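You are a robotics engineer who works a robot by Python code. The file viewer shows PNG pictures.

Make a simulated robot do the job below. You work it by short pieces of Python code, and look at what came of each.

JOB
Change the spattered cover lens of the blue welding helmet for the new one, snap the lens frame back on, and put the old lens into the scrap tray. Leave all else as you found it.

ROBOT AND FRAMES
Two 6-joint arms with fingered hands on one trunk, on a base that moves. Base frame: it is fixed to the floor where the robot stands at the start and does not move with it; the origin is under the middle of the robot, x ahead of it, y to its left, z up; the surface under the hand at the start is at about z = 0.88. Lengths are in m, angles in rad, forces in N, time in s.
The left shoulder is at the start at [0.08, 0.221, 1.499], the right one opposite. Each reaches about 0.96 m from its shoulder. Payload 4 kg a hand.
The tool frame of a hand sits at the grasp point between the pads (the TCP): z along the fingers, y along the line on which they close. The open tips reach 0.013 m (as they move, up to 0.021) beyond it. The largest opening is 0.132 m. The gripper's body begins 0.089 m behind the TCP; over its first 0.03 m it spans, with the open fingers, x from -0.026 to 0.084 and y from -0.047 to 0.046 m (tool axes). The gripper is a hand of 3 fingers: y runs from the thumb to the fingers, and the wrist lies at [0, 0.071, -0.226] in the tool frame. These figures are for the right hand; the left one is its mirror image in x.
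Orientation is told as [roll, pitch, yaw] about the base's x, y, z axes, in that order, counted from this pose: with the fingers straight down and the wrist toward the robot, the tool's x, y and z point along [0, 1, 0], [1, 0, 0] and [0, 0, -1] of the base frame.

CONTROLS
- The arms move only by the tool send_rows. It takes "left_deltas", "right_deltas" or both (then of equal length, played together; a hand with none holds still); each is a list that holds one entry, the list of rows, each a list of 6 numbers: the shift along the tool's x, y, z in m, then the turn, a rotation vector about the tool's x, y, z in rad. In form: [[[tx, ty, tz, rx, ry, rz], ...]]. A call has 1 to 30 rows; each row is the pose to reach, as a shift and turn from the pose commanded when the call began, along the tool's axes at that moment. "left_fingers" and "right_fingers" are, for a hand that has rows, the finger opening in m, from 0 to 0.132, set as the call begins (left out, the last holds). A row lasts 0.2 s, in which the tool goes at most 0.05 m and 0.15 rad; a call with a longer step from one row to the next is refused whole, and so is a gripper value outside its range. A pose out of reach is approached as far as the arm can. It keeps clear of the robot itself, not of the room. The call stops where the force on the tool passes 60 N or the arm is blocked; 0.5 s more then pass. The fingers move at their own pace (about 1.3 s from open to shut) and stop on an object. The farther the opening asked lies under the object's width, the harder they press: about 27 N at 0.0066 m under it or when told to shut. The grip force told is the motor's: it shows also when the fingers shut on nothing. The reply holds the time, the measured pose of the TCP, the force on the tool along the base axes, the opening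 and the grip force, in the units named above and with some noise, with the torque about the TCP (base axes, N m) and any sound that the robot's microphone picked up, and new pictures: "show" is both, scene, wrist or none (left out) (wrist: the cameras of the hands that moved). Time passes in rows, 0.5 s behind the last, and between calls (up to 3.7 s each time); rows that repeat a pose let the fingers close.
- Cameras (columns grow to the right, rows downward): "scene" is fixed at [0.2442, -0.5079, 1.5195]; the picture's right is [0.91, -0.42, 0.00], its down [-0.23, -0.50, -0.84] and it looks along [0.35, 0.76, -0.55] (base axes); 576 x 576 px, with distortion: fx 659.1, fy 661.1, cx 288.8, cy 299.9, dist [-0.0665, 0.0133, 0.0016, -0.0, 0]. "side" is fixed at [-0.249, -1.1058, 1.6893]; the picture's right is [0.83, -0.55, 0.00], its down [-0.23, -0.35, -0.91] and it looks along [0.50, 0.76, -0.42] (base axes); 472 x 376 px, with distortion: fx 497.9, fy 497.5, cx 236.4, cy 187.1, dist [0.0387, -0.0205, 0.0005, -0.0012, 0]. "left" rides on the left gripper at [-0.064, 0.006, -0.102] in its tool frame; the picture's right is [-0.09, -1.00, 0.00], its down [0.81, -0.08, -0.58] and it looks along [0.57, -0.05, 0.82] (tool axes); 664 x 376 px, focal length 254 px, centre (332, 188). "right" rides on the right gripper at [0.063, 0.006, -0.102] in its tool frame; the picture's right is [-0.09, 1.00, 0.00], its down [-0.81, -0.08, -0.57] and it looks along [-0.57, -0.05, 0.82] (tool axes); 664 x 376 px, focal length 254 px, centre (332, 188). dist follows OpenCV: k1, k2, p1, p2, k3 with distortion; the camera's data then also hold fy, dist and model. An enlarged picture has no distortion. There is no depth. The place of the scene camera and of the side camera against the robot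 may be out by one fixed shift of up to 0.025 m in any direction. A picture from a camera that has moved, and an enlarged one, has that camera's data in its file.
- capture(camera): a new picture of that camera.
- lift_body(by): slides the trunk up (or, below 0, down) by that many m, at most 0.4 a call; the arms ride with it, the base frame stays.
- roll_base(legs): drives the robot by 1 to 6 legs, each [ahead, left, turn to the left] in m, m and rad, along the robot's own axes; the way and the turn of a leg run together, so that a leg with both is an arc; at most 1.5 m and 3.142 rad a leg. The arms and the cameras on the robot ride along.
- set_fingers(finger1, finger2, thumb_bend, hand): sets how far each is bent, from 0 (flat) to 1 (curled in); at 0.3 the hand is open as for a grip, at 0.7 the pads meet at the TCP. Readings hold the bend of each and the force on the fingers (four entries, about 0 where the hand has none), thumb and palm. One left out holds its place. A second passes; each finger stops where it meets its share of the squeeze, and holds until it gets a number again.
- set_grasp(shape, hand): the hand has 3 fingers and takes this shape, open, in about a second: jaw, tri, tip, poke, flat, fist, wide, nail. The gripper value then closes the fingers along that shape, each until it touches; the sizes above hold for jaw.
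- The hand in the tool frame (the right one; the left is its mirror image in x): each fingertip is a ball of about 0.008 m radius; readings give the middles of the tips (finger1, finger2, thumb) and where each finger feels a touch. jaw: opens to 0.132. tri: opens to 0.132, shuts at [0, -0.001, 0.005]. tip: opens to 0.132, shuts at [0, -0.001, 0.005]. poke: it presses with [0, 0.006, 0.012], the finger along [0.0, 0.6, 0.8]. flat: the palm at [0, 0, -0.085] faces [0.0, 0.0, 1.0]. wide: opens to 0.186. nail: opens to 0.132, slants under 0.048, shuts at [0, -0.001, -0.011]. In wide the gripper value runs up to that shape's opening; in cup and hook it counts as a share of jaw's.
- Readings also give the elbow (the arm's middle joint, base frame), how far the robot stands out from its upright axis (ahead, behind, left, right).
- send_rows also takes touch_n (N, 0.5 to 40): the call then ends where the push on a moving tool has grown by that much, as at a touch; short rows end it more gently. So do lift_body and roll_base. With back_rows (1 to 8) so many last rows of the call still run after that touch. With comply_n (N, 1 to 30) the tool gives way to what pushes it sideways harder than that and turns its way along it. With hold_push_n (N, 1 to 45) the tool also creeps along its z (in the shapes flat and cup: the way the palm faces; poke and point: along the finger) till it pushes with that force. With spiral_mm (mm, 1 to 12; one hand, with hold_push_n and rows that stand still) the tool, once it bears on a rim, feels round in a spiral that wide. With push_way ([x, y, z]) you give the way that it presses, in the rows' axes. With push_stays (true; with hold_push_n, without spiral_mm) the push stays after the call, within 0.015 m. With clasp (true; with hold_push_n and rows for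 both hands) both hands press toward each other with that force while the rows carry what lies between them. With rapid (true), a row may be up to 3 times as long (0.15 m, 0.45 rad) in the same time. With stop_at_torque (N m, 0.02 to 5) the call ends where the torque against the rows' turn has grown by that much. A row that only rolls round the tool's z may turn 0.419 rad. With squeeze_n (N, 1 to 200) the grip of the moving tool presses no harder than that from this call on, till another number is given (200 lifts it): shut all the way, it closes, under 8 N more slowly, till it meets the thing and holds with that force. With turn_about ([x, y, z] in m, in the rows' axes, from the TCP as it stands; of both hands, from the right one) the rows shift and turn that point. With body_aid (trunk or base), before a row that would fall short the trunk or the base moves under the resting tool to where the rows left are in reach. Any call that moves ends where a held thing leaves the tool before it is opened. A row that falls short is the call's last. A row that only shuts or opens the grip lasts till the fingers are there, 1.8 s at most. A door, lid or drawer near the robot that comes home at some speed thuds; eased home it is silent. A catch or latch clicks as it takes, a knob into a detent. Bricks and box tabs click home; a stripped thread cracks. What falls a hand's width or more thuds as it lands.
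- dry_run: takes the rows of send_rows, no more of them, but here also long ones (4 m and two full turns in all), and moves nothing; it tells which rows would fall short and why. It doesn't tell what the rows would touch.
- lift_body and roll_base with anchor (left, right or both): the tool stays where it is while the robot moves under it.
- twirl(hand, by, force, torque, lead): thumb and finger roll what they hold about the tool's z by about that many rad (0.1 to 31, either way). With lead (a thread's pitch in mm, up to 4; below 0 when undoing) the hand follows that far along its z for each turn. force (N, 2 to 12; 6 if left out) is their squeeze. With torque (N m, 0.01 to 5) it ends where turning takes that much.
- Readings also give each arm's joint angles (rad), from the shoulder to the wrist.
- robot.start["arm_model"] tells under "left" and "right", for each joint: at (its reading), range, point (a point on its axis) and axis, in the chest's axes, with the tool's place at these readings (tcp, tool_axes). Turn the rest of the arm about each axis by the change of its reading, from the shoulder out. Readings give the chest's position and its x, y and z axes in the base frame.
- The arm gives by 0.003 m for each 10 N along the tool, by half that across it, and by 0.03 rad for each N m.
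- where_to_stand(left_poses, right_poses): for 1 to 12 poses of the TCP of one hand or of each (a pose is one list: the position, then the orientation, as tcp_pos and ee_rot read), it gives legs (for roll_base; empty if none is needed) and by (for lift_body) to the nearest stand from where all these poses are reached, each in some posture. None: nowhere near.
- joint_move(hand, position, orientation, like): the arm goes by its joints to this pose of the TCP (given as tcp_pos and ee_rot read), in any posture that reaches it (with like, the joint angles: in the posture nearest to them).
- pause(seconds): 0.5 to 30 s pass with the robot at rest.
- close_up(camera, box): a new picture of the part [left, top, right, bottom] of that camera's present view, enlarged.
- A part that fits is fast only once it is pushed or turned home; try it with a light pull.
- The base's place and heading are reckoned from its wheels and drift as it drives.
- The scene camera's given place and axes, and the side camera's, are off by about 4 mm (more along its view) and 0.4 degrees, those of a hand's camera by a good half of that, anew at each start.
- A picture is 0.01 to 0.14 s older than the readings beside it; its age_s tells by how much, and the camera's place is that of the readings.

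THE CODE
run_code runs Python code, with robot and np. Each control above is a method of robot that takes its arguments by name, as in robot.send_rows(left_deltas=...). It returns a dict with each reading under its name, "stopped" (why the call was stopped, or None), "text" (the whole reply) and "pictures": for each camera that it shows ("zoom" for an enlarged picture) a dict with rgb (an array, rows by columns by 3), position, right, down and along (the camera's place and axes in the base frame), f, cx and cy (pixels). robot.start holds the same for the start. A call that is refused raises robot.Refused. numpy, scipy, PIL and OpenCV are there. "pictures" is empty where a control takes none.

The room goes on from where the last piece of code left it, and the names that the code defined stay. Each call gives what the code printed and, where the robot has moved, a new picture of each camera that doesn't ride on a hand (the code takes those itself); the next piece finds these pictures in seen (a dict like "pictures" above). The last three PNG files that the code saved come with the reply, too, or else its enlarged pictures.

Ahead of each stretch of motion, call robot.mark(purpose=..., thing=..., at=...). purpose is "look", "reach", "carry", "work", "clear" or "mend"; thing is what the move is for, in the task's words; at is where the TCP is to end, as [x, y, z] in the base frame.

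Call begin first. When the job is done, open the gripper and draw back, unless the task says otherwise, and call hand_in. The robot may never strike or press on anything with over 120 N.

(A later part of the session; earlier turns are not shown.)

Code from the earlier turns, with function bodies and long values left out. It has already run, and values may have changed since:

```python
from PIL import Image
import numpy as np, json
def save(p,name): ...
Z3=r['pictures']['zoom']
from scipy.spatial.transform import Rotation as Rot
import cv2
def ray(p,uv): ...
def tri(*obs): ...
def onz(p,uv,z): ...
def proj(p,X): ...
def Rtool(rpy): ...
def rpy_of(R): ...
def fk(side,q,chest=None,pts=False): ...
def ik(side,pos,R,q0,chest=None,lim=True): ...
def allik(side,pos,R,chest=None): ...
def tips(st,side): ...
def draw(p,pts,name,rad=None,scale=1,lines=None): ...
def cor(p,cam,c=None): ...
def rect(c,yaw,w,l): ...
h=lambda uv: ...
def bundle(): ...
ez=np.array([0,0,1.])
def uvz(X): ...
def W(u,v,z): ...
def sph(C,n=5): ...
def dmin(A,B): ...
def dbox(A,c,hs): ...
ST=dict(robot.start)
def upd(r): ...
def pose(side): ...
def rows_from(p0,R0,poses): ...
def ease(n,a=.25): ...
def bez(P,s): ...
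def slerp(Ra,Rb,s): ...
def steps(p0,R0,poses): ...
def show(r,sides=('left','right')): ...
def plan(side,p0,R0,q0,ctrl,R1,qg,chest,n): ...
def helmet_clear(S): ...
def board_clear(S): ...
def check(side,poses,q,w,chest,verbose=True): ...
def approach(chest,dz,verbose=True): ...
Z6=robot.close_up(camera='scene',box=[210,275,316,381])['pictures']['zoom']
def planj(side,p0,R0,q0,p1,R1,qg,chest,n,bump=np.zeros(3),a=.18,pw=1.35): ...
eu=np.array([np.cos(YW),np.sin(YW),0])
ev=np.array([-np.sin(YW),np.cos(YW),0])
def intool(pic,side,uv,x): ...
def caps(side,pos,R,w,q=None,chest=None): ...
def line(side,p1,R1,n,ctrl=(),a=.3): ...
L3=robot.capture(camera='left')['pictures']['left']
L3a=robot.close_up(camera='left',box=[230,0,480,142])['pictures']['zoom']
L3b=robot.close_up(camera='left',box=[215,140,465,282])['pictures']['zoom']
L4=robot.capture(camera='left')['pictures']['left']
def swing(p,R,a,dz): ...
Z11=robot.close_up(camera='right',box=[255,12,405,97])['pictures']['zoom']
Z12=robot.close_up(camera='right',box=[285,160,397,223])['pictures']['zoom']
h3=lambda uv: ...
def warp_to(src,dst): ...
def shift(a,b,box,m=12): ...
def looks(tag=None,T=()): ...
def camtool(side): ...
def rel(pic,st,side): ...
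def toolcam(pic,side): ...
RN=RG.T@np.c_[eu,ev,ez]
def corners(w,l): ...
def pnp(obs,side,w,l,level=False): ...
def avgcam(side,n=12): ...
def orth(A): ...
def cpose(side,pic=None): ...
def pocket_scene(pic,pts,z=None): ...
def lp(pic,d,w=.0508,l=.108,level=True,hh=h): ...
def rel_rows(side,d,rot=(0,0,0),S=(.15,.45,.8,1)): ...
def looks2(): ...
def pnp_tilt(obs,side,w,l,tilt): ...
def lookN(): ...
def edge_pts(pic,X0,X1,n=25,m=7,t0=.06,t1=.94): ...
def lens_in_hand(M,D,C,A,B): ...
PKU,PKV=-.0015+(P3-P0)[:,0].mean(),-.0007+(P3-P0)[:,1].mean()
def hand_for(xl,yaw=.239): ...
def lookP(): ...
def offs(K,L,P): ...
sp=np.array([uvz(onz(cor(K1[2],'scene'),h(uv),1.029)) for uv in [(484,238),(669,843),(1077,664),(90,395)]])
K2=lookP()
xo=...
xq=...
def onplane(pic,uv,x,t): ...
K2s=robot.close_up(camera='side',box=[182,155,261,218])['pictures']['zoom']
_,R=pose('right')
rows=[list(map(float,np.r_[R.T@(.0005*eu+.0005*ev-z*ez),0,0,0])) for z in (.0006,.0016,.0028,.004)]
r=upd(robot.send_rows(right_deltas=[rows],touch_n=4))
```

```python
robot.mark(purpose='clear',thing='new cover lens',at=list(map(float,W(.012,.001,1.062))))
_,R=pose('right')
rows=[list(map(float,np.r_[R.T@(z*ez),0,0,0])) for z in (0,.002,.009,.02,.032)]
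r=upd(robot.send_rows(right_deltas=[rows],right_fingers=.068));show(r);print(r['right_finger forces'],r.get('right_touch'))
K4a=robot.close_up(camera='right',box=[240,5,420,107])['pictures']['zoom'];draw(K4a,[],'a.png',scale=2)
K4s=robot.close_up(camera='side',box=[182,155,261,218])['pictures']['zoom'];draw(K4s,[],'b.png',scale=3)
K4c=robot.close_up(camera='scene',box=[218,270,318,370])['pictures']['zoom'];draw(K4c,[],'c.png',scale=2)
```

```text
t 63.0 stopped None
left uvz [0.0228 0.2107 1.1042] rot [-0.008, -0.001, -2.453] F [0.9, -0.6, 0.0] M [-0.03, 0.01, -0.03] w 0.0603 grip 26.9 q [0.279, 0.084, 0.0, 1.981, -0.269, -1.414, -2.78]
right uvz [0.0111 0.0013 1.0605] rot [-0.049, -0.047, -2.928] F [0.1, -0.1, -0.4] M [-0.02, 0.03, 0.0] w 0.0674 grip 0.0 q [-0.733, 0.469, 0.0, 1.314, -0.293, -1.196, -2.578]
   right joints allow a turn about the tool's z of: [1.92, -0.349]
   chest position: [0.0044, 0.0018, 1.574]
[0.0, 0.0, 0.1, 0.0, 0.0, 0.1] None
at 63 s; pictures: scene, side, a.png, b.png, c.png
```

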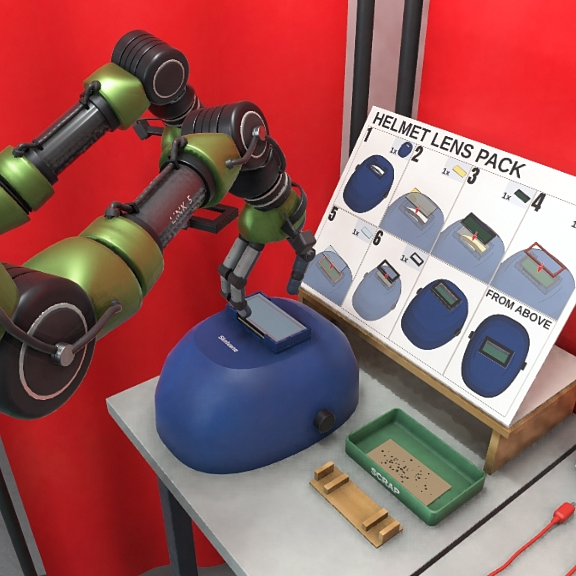

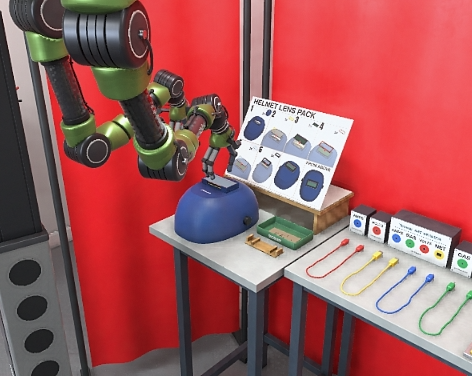

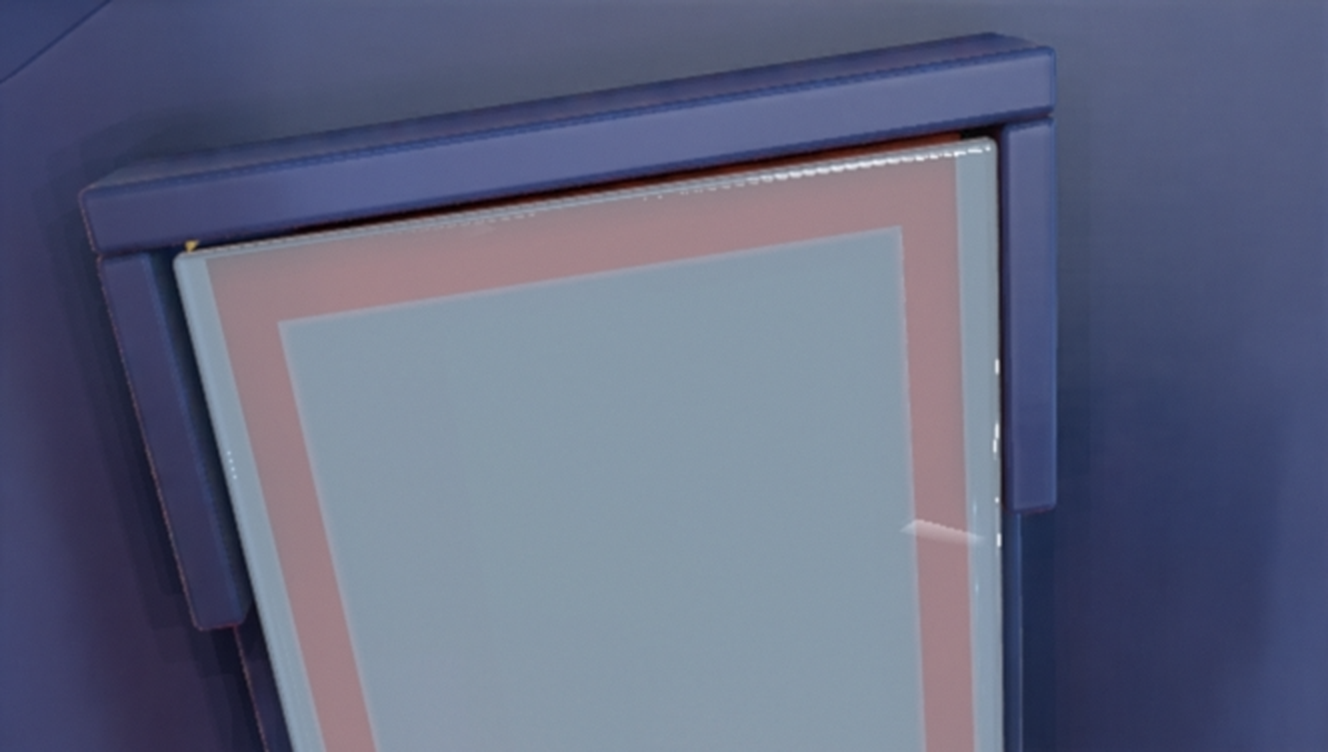

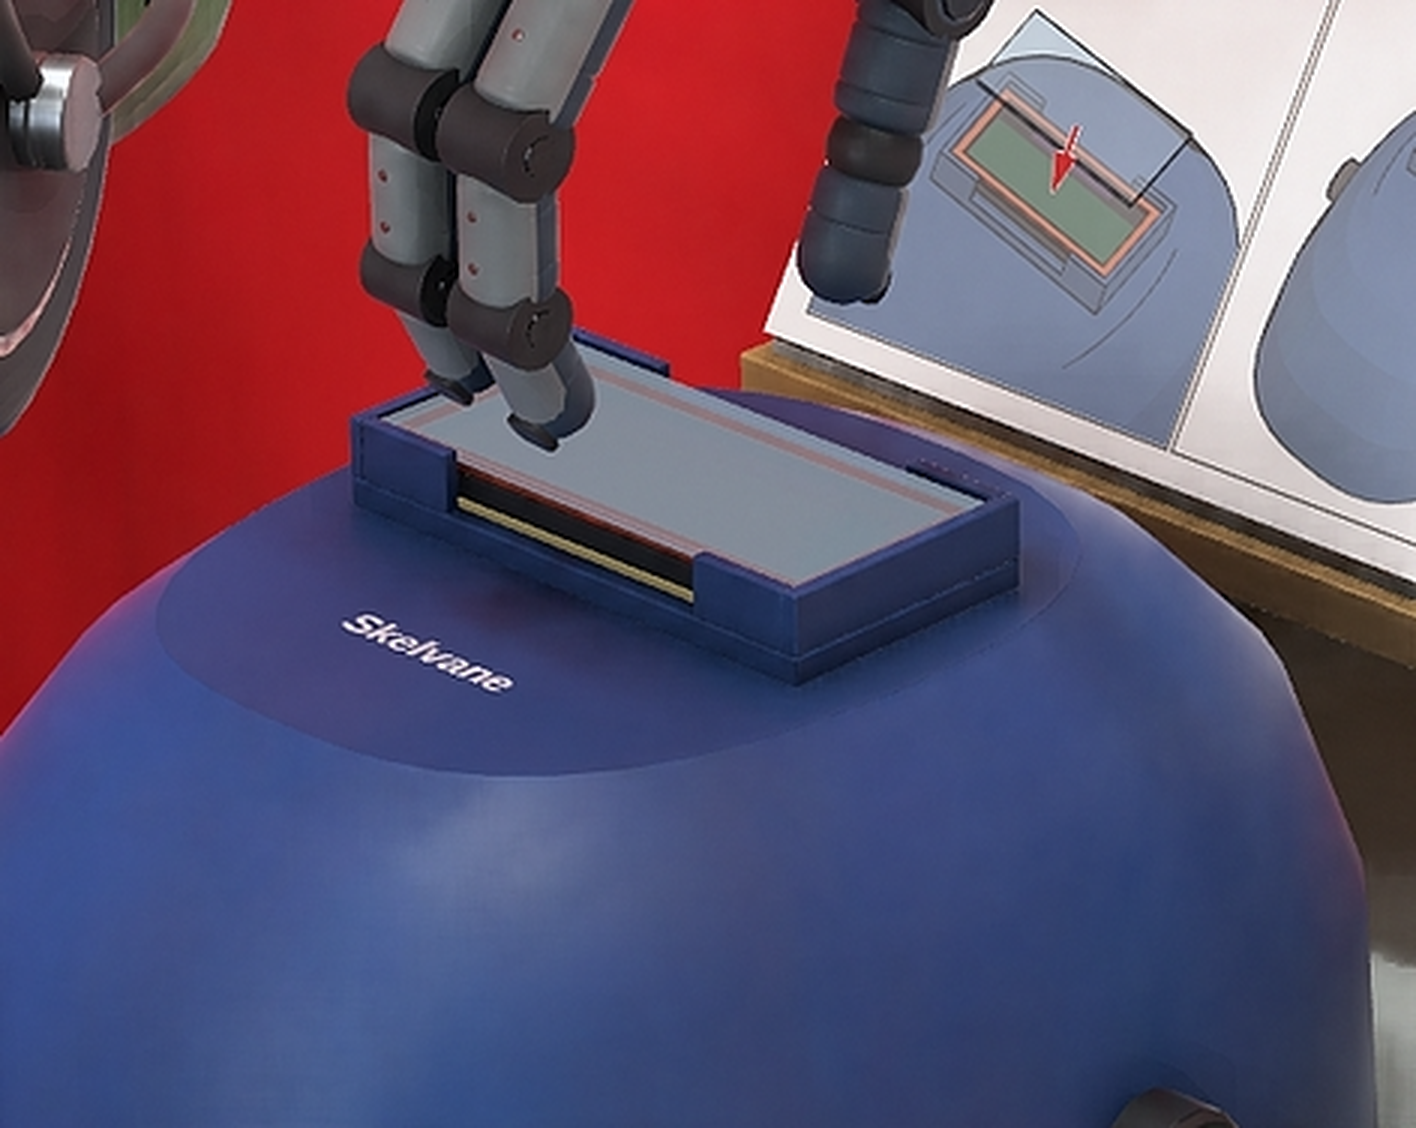

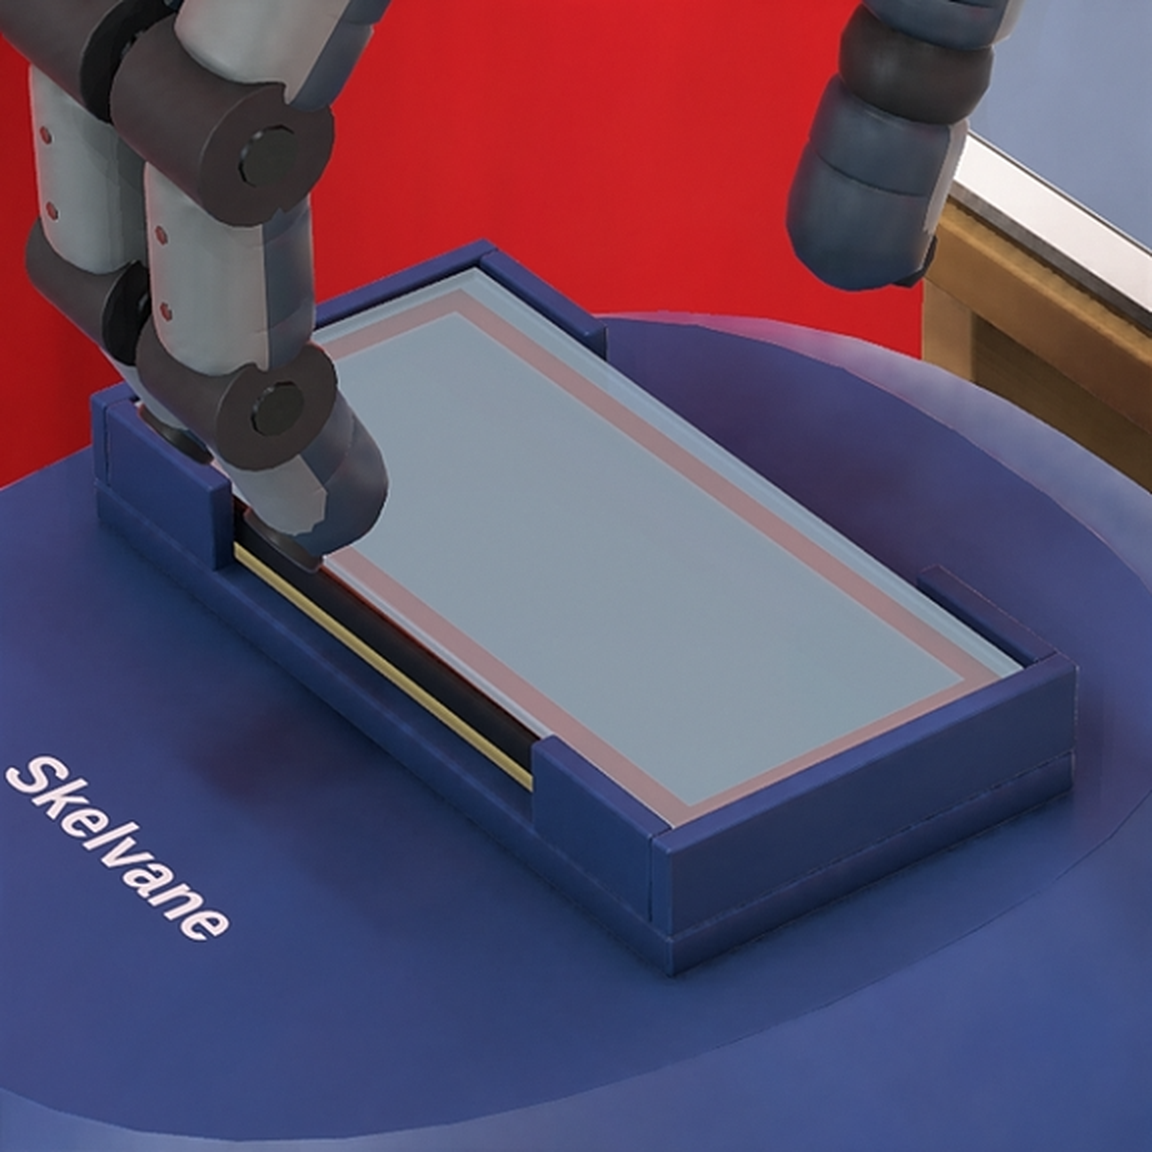

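```python
L5a=robot.close_up(camera='left',box=[230,0,480,142])['pictures']['zoom'];save(L5a,'a.png')
L5b=robot.close_up(camera='left',box=[215,140,465,282])['pictures']['zoom'];save(L5b,'b.png')
print(shift(np.asarray(L3a['rgb']),np.asarray(L5a['rgb']),(140,135,200,175)),shift(np.asarray(L3b['rgb']),np.asarray(L5b['rgb']),(135,295,200,330)))
pl,Rl=pose('left');pr,Rr=pose('right');ql=np.array(ST['left_joint angles']);qr=np.array(ST['right_joint angles']);CH=np.array(ST['chest position'])
RS=Rtool([.002,0,-2.913]);PS=W(-.0002+.012,.0005,1.0296);PFh=PS+.016*ez
PRr=W(-.02,-.27,.975);RRr=Rtool([0,0,.04+np.pi])
n=16
B=[(bez([pr,W(.005,-.1,1.085),W(-.015,-.25,1.06),PRr],s),slerp(Rr,RRr,s)) for s in np.r_[ease(13,.3),1,1,1]]
A=[(bez([pl,W(.02,.1,1.10),PFh+.04*ez,PFh],s),slerp(Rl,RS,min(1,s*1.15))) for s in np.r_[0,0,ease(14,.33)]]
print(steps(pl,Rl,A),steps(pr,Rr,B))
SA=check('left',A,ql,.062,CH);SB=check('right',B,qr,.068,CH)
print(np.round([dmin(a,b) for a,b in zip(SA,SB)],3))
print([dbox(np.array([np.r_[pp+RR@np.array([x,y,.009]),0] for x in(-.062,0,.062) for y in(-.033,.033)]),W(PKU,PKV,1.02),np.array([.04,.07,.009])).round(3) for pp,RR in A])
print(robot.dry_run(left_deltas=[rows_from(pl,Rl,A)],right_deltas=[rows_from(pr,Rr,B)])['text'])
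```

```text
(np.float32(4.24), np.float32(0.64), 0.434) (np.float32(3.4), np.float32(-0.17), 0.682)
(np.float64(0.03136304260243461), 0.05622185665451823) (np.float64(0.03791125114833566), 0.020355868226377704)
left 2 e0.0000 [ 0.27  0.09  0.    1.97 -0.27 -1.41 -2.78] helm 0.105 frame 0.127 board 0.157 ymax 0.441
left 5 e0.0000 [ 0.15  0.07  0.    1.97 -0.29 -1.41 -2.75] helm 0.078 frame 0.083 board 0.132 ymax 0.390
left 8 e0.0000 [-0.05  0.08  0.    1.93 -0.3  -1.38 -2.71] helm 0.066 frame 0.045 board 0.124 ymax 0.311
left 11 e0.0000 [-0.15  0.08  0.    1.86 -0.27 -1.29 -2.74] helm 0.043 frame 0.022 board 0.117 ymax 0.286
left 14 e0.0000 [-0.17  0.07  0.    1.81 -0.27 -1.24 -2.74] helm 0.024 frame 0.003 board 0.109 ymax 0.286
right 2 e0.0000 [-0.67  0.42  0.    1.4  -0.27 -1.22 -2.63] helm 0.043 frame 0.025 board 0.118 ymax 0.203
right 5 e0.0000 [-0.49  0.28  0.    1.59 -0.21 -1.23 -2.77] helm 0.053 frame 0.067 board 0.126 ymax 0.097
right 8 e0.0000 [-0.32  0.19  0.    1.6  -0.16 -1.12 -2.87] helm 0.109 frame 0.138 board 0.120 ymax 0.007
right 11 e0.0000 [-0.27  0.16  0.    1.5  -0.17 -0.99 -2.87] helm 0.111 frame 0.140 board 0.105 ymax -0.023
right 14 e0.0000 [-0.27  0.16  0.    1.49 -0.17 -0.98 -2.87] helm 0.110 frame 0.140 board 0.105 ymax -0.024
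[0.045 0.056 0.072 0.091 0.108 0.119 0.124 0.129 0.133 0.133 0.13  0.125
 0.12  0.116 0.114 0.113]
[np.float64(0.097), np.float64(0.097), np.float64(0.094), np.float64(0.086), np.float64(0.074), np.float64(0.064), np.float64(0.059), np.float64(0.055), np.float64(0.05), np.float64(0.044), np.float64(0.036), np.float64(0.027), np.float64(0.019), np.float64(0.013), np.float64(0.009), np.float64(0.007)]
every row is in reach
left fingertips at the last pose, as now bent (base frame): [[0.507, 0.171, 1.04], [0.512, 0.148, 1.04], [0.586, 0.177, 1.041]]
right fingertips at the last pose, as now bent (base frame): [[0.536, -0.115, 0.97], [0.535, -0.091, 0.971], [0.62, -0.1, 0.972]]
at 63 s; pictures: scene, side, a.png, b.png
```

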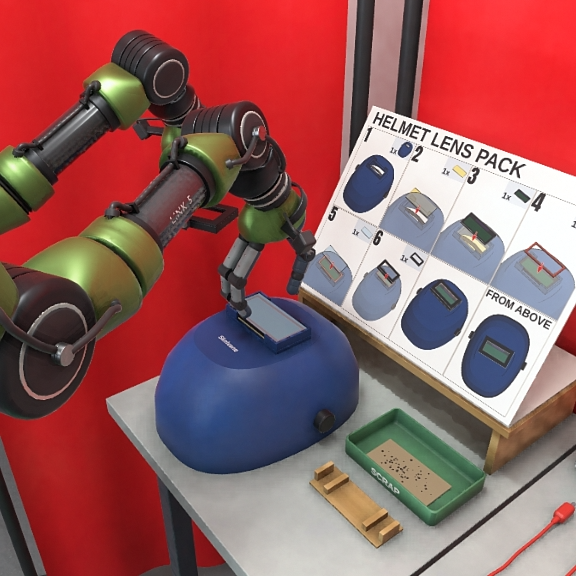

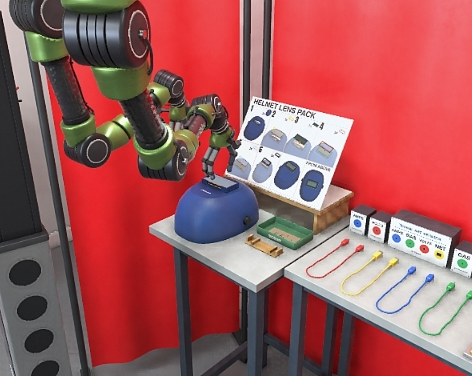

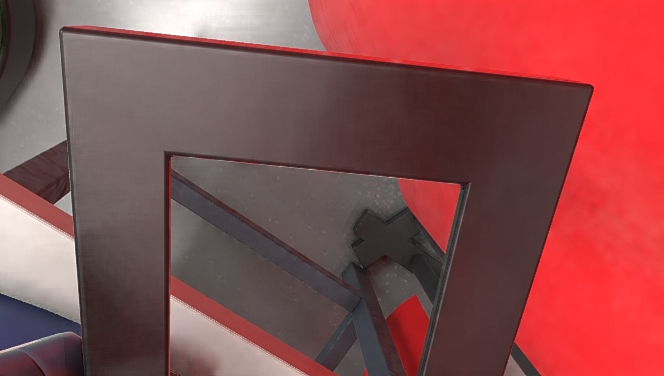

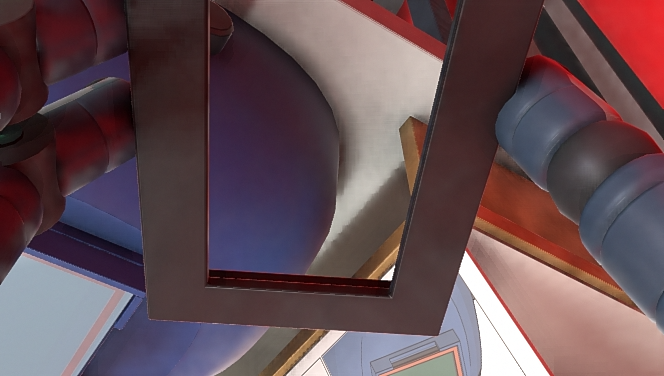

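```python
PS=W(-.0006+.012,.0005,1.0296);PFh=PS+.016*ez
A=[(bez([pl,W(.02,.1,1.10),PFh+.04*ez,PFh],s),slerp(Rl,RS,min(1,s*1.15))) for s in np.r_[0,0,ease(14,.33)]]
robot.mark(purpose='carry',thing='lens frame back to the helmet',at=list(map(float,PFh)))
r=upd(robot.send_rows(left_deltas=[rows_from(pl,Rl,A)],right_deltas=[rows_from(pr,Rr,B)]));show(r)
def lookF():
    a=robot.close_up(camera='left',box=[200,0,500,290])['pictures']['zoom'];draw(a,[],'a.png',scale=2)
    b=robot.close_up(camera='side',box=[182,155,261,218])['pictures']['zoom'];draw(b,[],'b.png',scale=3)
    c=robot.close_up(camera='scene',box=[216,266,322,372])['pictures']['zoom'];draw(c,[],'c.png',scale=2)
    return a,b,c
F1=lookF()
```

```text
t 67.3 stopped None
left uvz [ 0.0112 -0.0005  1.0456] rot [0.001, 0.0, -2.914] F [-0.4, 0.2, -0.3] M [0.01, -0.01, -0.02] w 0.0603 grip 26.7 q [-0.173, 0.07, 0.0, 1.819, -0.265, -1.237, -2.74]
right uvz [-0.0191 -0.27    0.9754] rot [-0.005, -0.003, -3.098] F [-0.2, -0.1, -0.1] M [0.0, 0.02, 0.01] w 0.0674 grip 0.0 q [-0.265, 0.155, 0.0, 1.51, -0.166, -0.986, -2.875]
   left joints allow a turn about the tool's z of: [0.175, -1.396]
   right joints allow a turn about the tool's z of: [2.094, 0.0]
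   chest position: [0.0027, 0.0005, 1.5725]
at 67 s; pictures: scene, side, a.png, b.png, c.png
```

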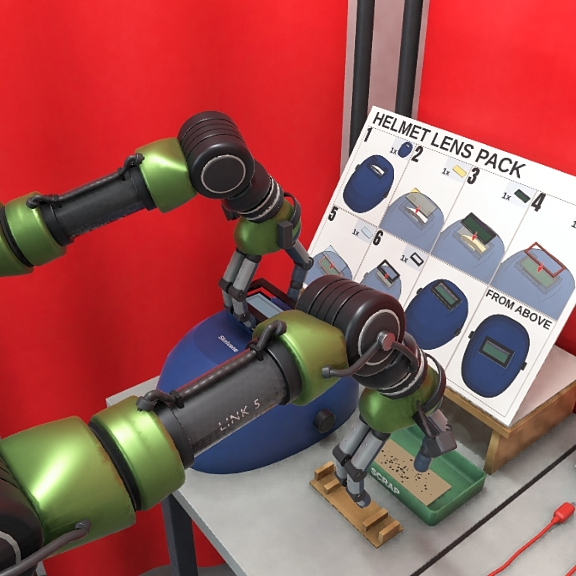

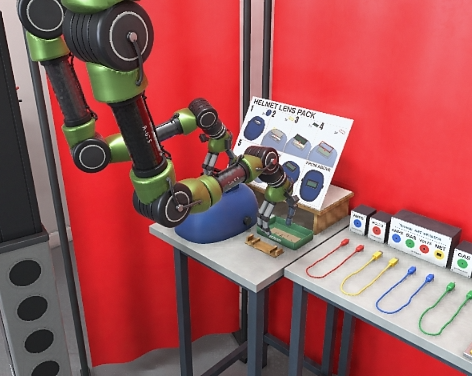

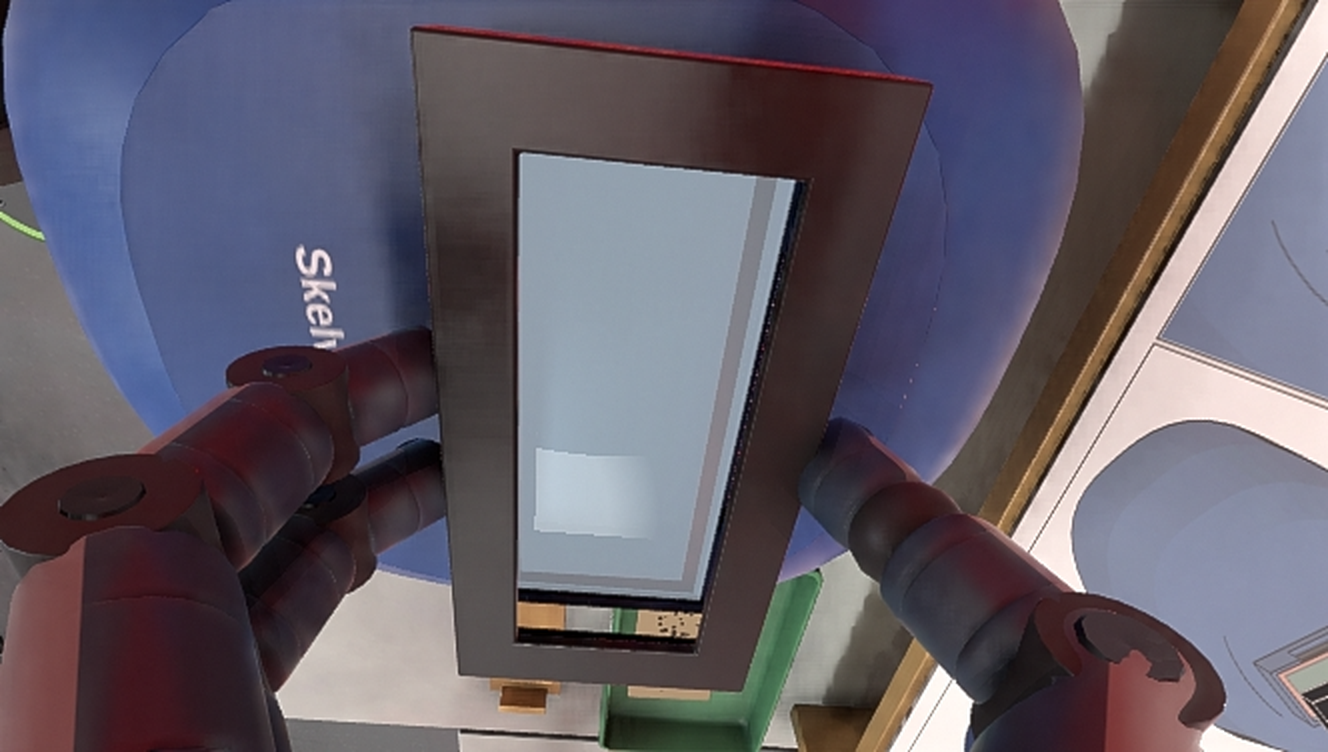

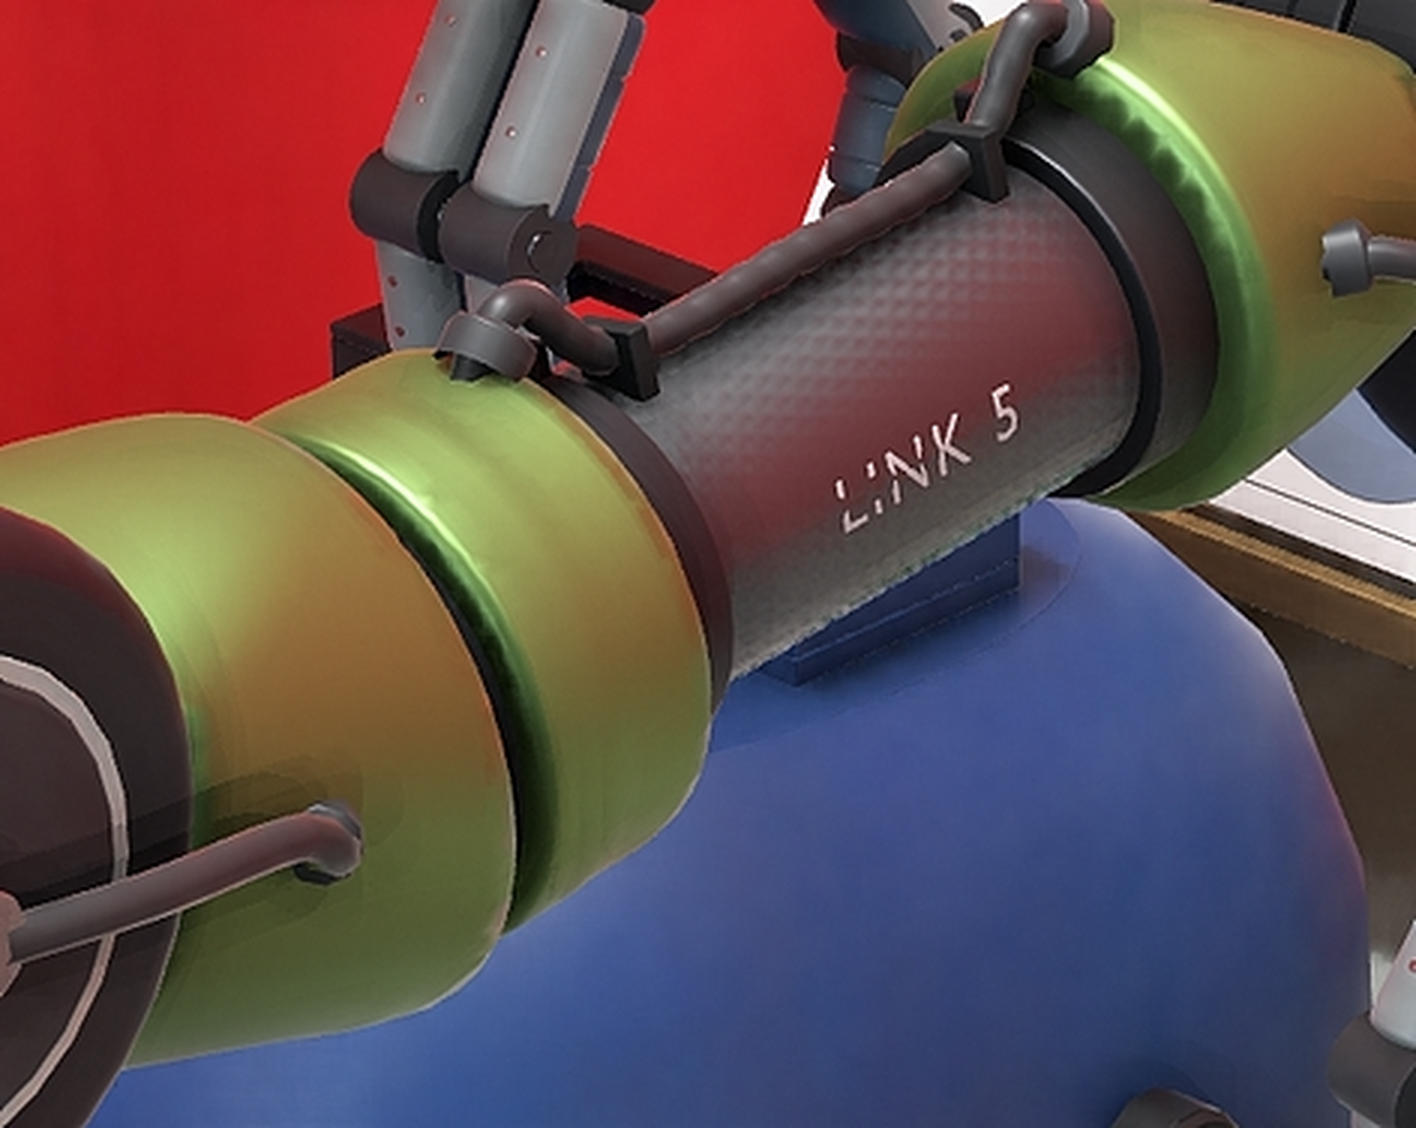

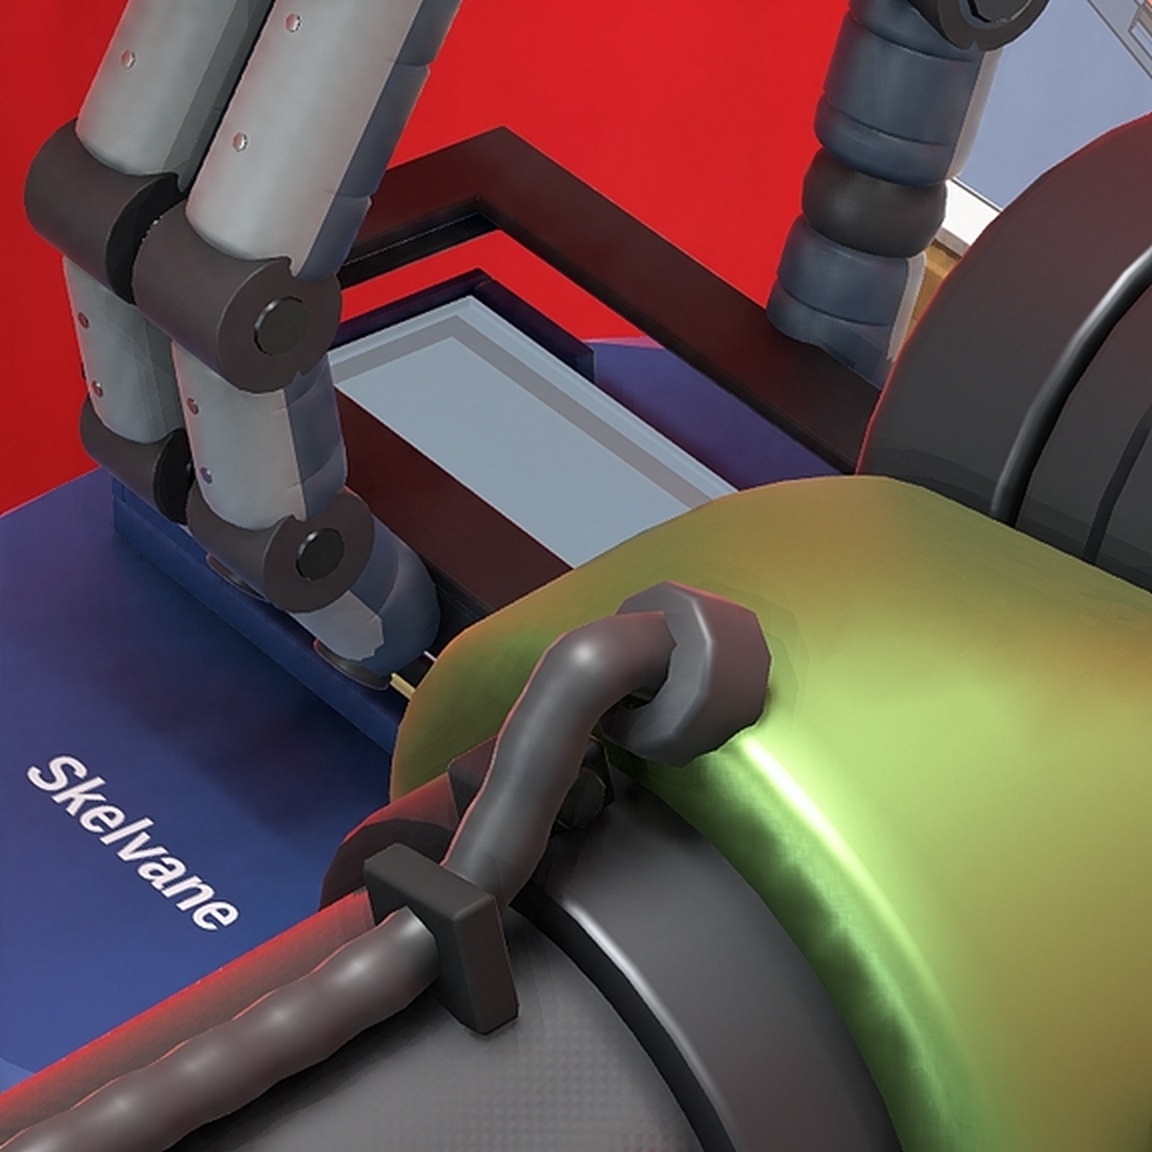

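```python
a0=uvz(onz(cor(Z6,'scene'),(240,80),1.0319));b0=uvz(onz(cor(Z3,'side'),(103,141),1.0319))
for dz in (.015,.016,.017):
    print(dz,'scene A',uvz(onz(cor(F1[2],'scene'),h((503,125)),1.0319+dz))-a0-[.012,0,0],'side B',uvz(onz(cor(F1[1],'side'),h3((331,323)),1.0319+dz))-b0-[.012,0,0])
Lnow=robot.capture(camera='left')['pictures']['left']
def ortho(pic,off,yaw=0,res=.0002):
    us=np.arange(-.115,.085,res);vs=np.arange(.09,-.03,-res);U,V=np.meshgrid(us,vs)
    c,s_=np.cos(-yaw),np.sin(-yaw);X=np.stack([U-off[0],V-off[1],np.full_like(U,1.011-1.0296-off[2])],-1)
    X=np.stack([c*X[...,0]-s_*X[...,1],s_*X[...,0]+c*X[...,1],X[...,2]],-1)@RN.T
    q=toolcam(pic,'left');v=X-q['position'];z=v@q['along']
    mx=q['cx']+q['f']*(v@q['right'])/z;my=q['cy']+q['f']*(v@q['down'])/z
    return cv2.remap(np.asarray(pic['rgb']),mx.astype(np.float32),my.astype(np.float32),cv2.INTER_CUBIC)
O0=ortho(L3,(0,0,0));O1=ortho(Lnow,(0,0,.016));O2=ortho(L4,(0,0,.02))
Image.fromarray(np.vstack([O0,O1])).save('a.png')
print('logo now',shift(O0,O1,(215,350,280,410)),'logo at lift-off',shift(O0,O2,(215,350,280,410)))
```

```text
0.015 scene A [0.0027 0.0002 0.015 ] side B [0.004  0.0011 0.015 ]
0.016 scene A [ 0.0017 -0.0012  0.016 ] side B [ 0.0024 -0.0006  0.016 ]
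0.017 scene A [ 0.0008 -0.0025  0.017 ] side B [ 0.0009 -0.0023  0.017 ]
logo now (np.float32(-6.47), np.float32(-8.7), 0.975) logo at lift-off (np.float32(0.7), np.float32(-3.75), 0.982)
at 67 s; pictures: a.png
```

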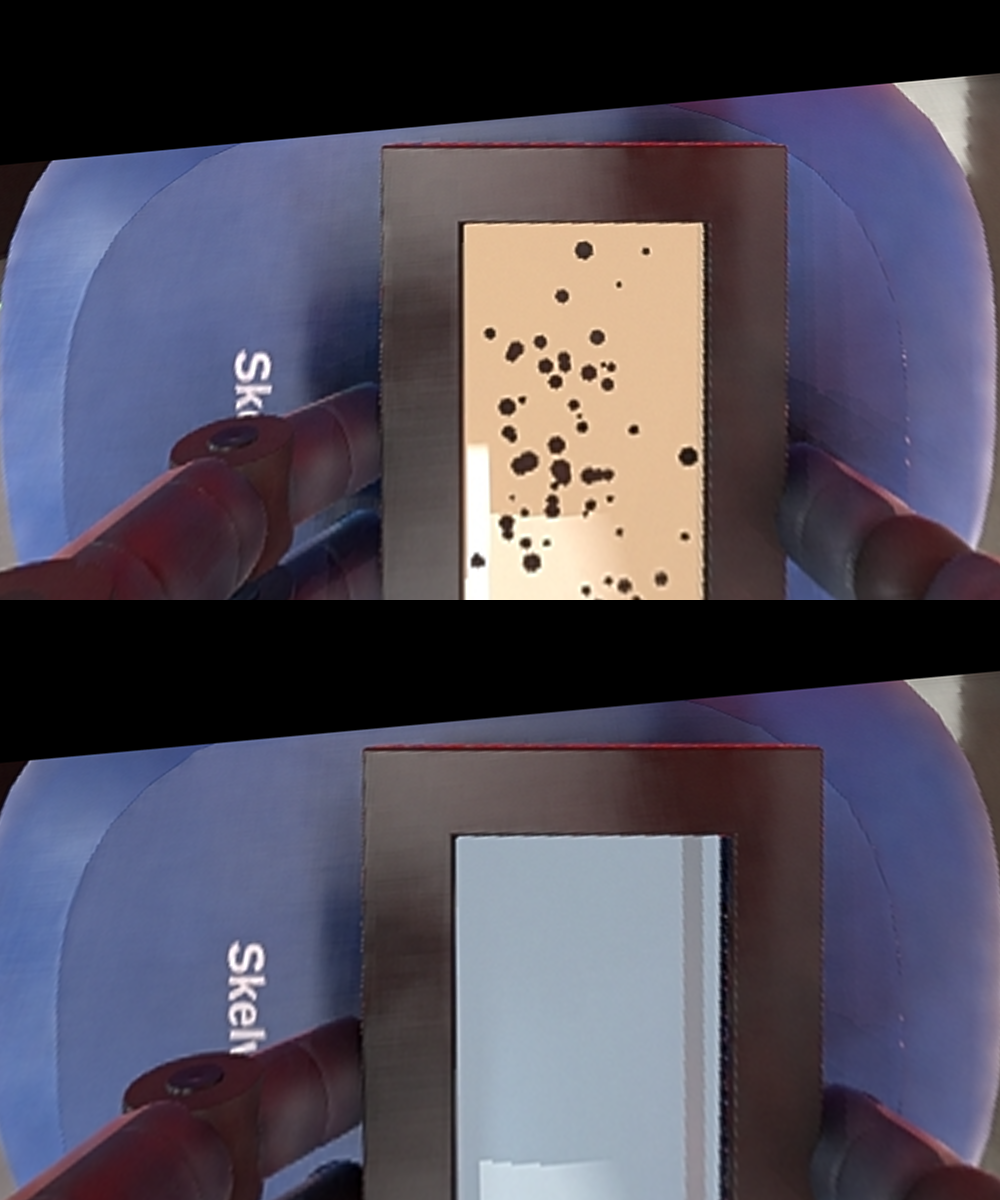

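```python
robot.mark(purpose='carry',thing='lens frame onto the pocket',at=list(map(float,W(.0095,.0012,1.0296))))
_,R=pose('left')
rows=[list(map(float,np.r_[R.T@((-.0019*eu+.0012*ev)*s-z*ez),0,0,0])) for s,z in [(.6,.001),(1,.003),(1,.0055),(1,.008),(1,.0105),(1,.013),(1,.0145),(1,.016)]]
r=upd(robot.send_rows(left_deltas=[rows],touch_n=5));show(r,['left']);print(r['left_finger forces'],r.get('left_touch'))
F2=lookF()
Lnow=robot.capture(camera='left')['pictures']['left']
for dz in (0,.001,.002,.004,.008): print(dz,shift(O0,ortho(Lnow,(0,0,dz)),(215,350,280,410),m=25))
```

```text
t 69.1 stopped None
left uvz [0.012  0.0001 1.0301] rot [0.001, 0.0, -2.914] F [-1.3, 0.8, 0.4] M [0.02, 0.02, -0.01] w 0.0603 grip 26.8 q [-0.169, 0.058, 0.0, 1.789, -0.269, -1.197, -2.73]
   left joints allow a turn about the tool's z of: [0.175, -1.396]
   chest position: [0.0027, 0.0005, 1.5725]
[13.7, 13.5, 0.0, 0.0, 27.1, 0.0] [[-0.0115, 0.0329, 0.0052], [0.0117, 0.0332, 0.0045], [0.0002, -0.0347, 0.0036]]
0 (np.float32(3.86), np.float32(-1.49), 0.975)
0.001 (np.float32(1.48), np.float32(0.65), 0.968)
0.002 (np.float32(-0.92), np.float32(2.66), 0.978)
0.004 (np.float32(-5.69), np.float32(6.79), 0.969)
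0.008 (np.float32(-15.25), np.float32(14.91), 0.941)
at 69 s; pictures: scene, side, a.png, b.png, c.png
```

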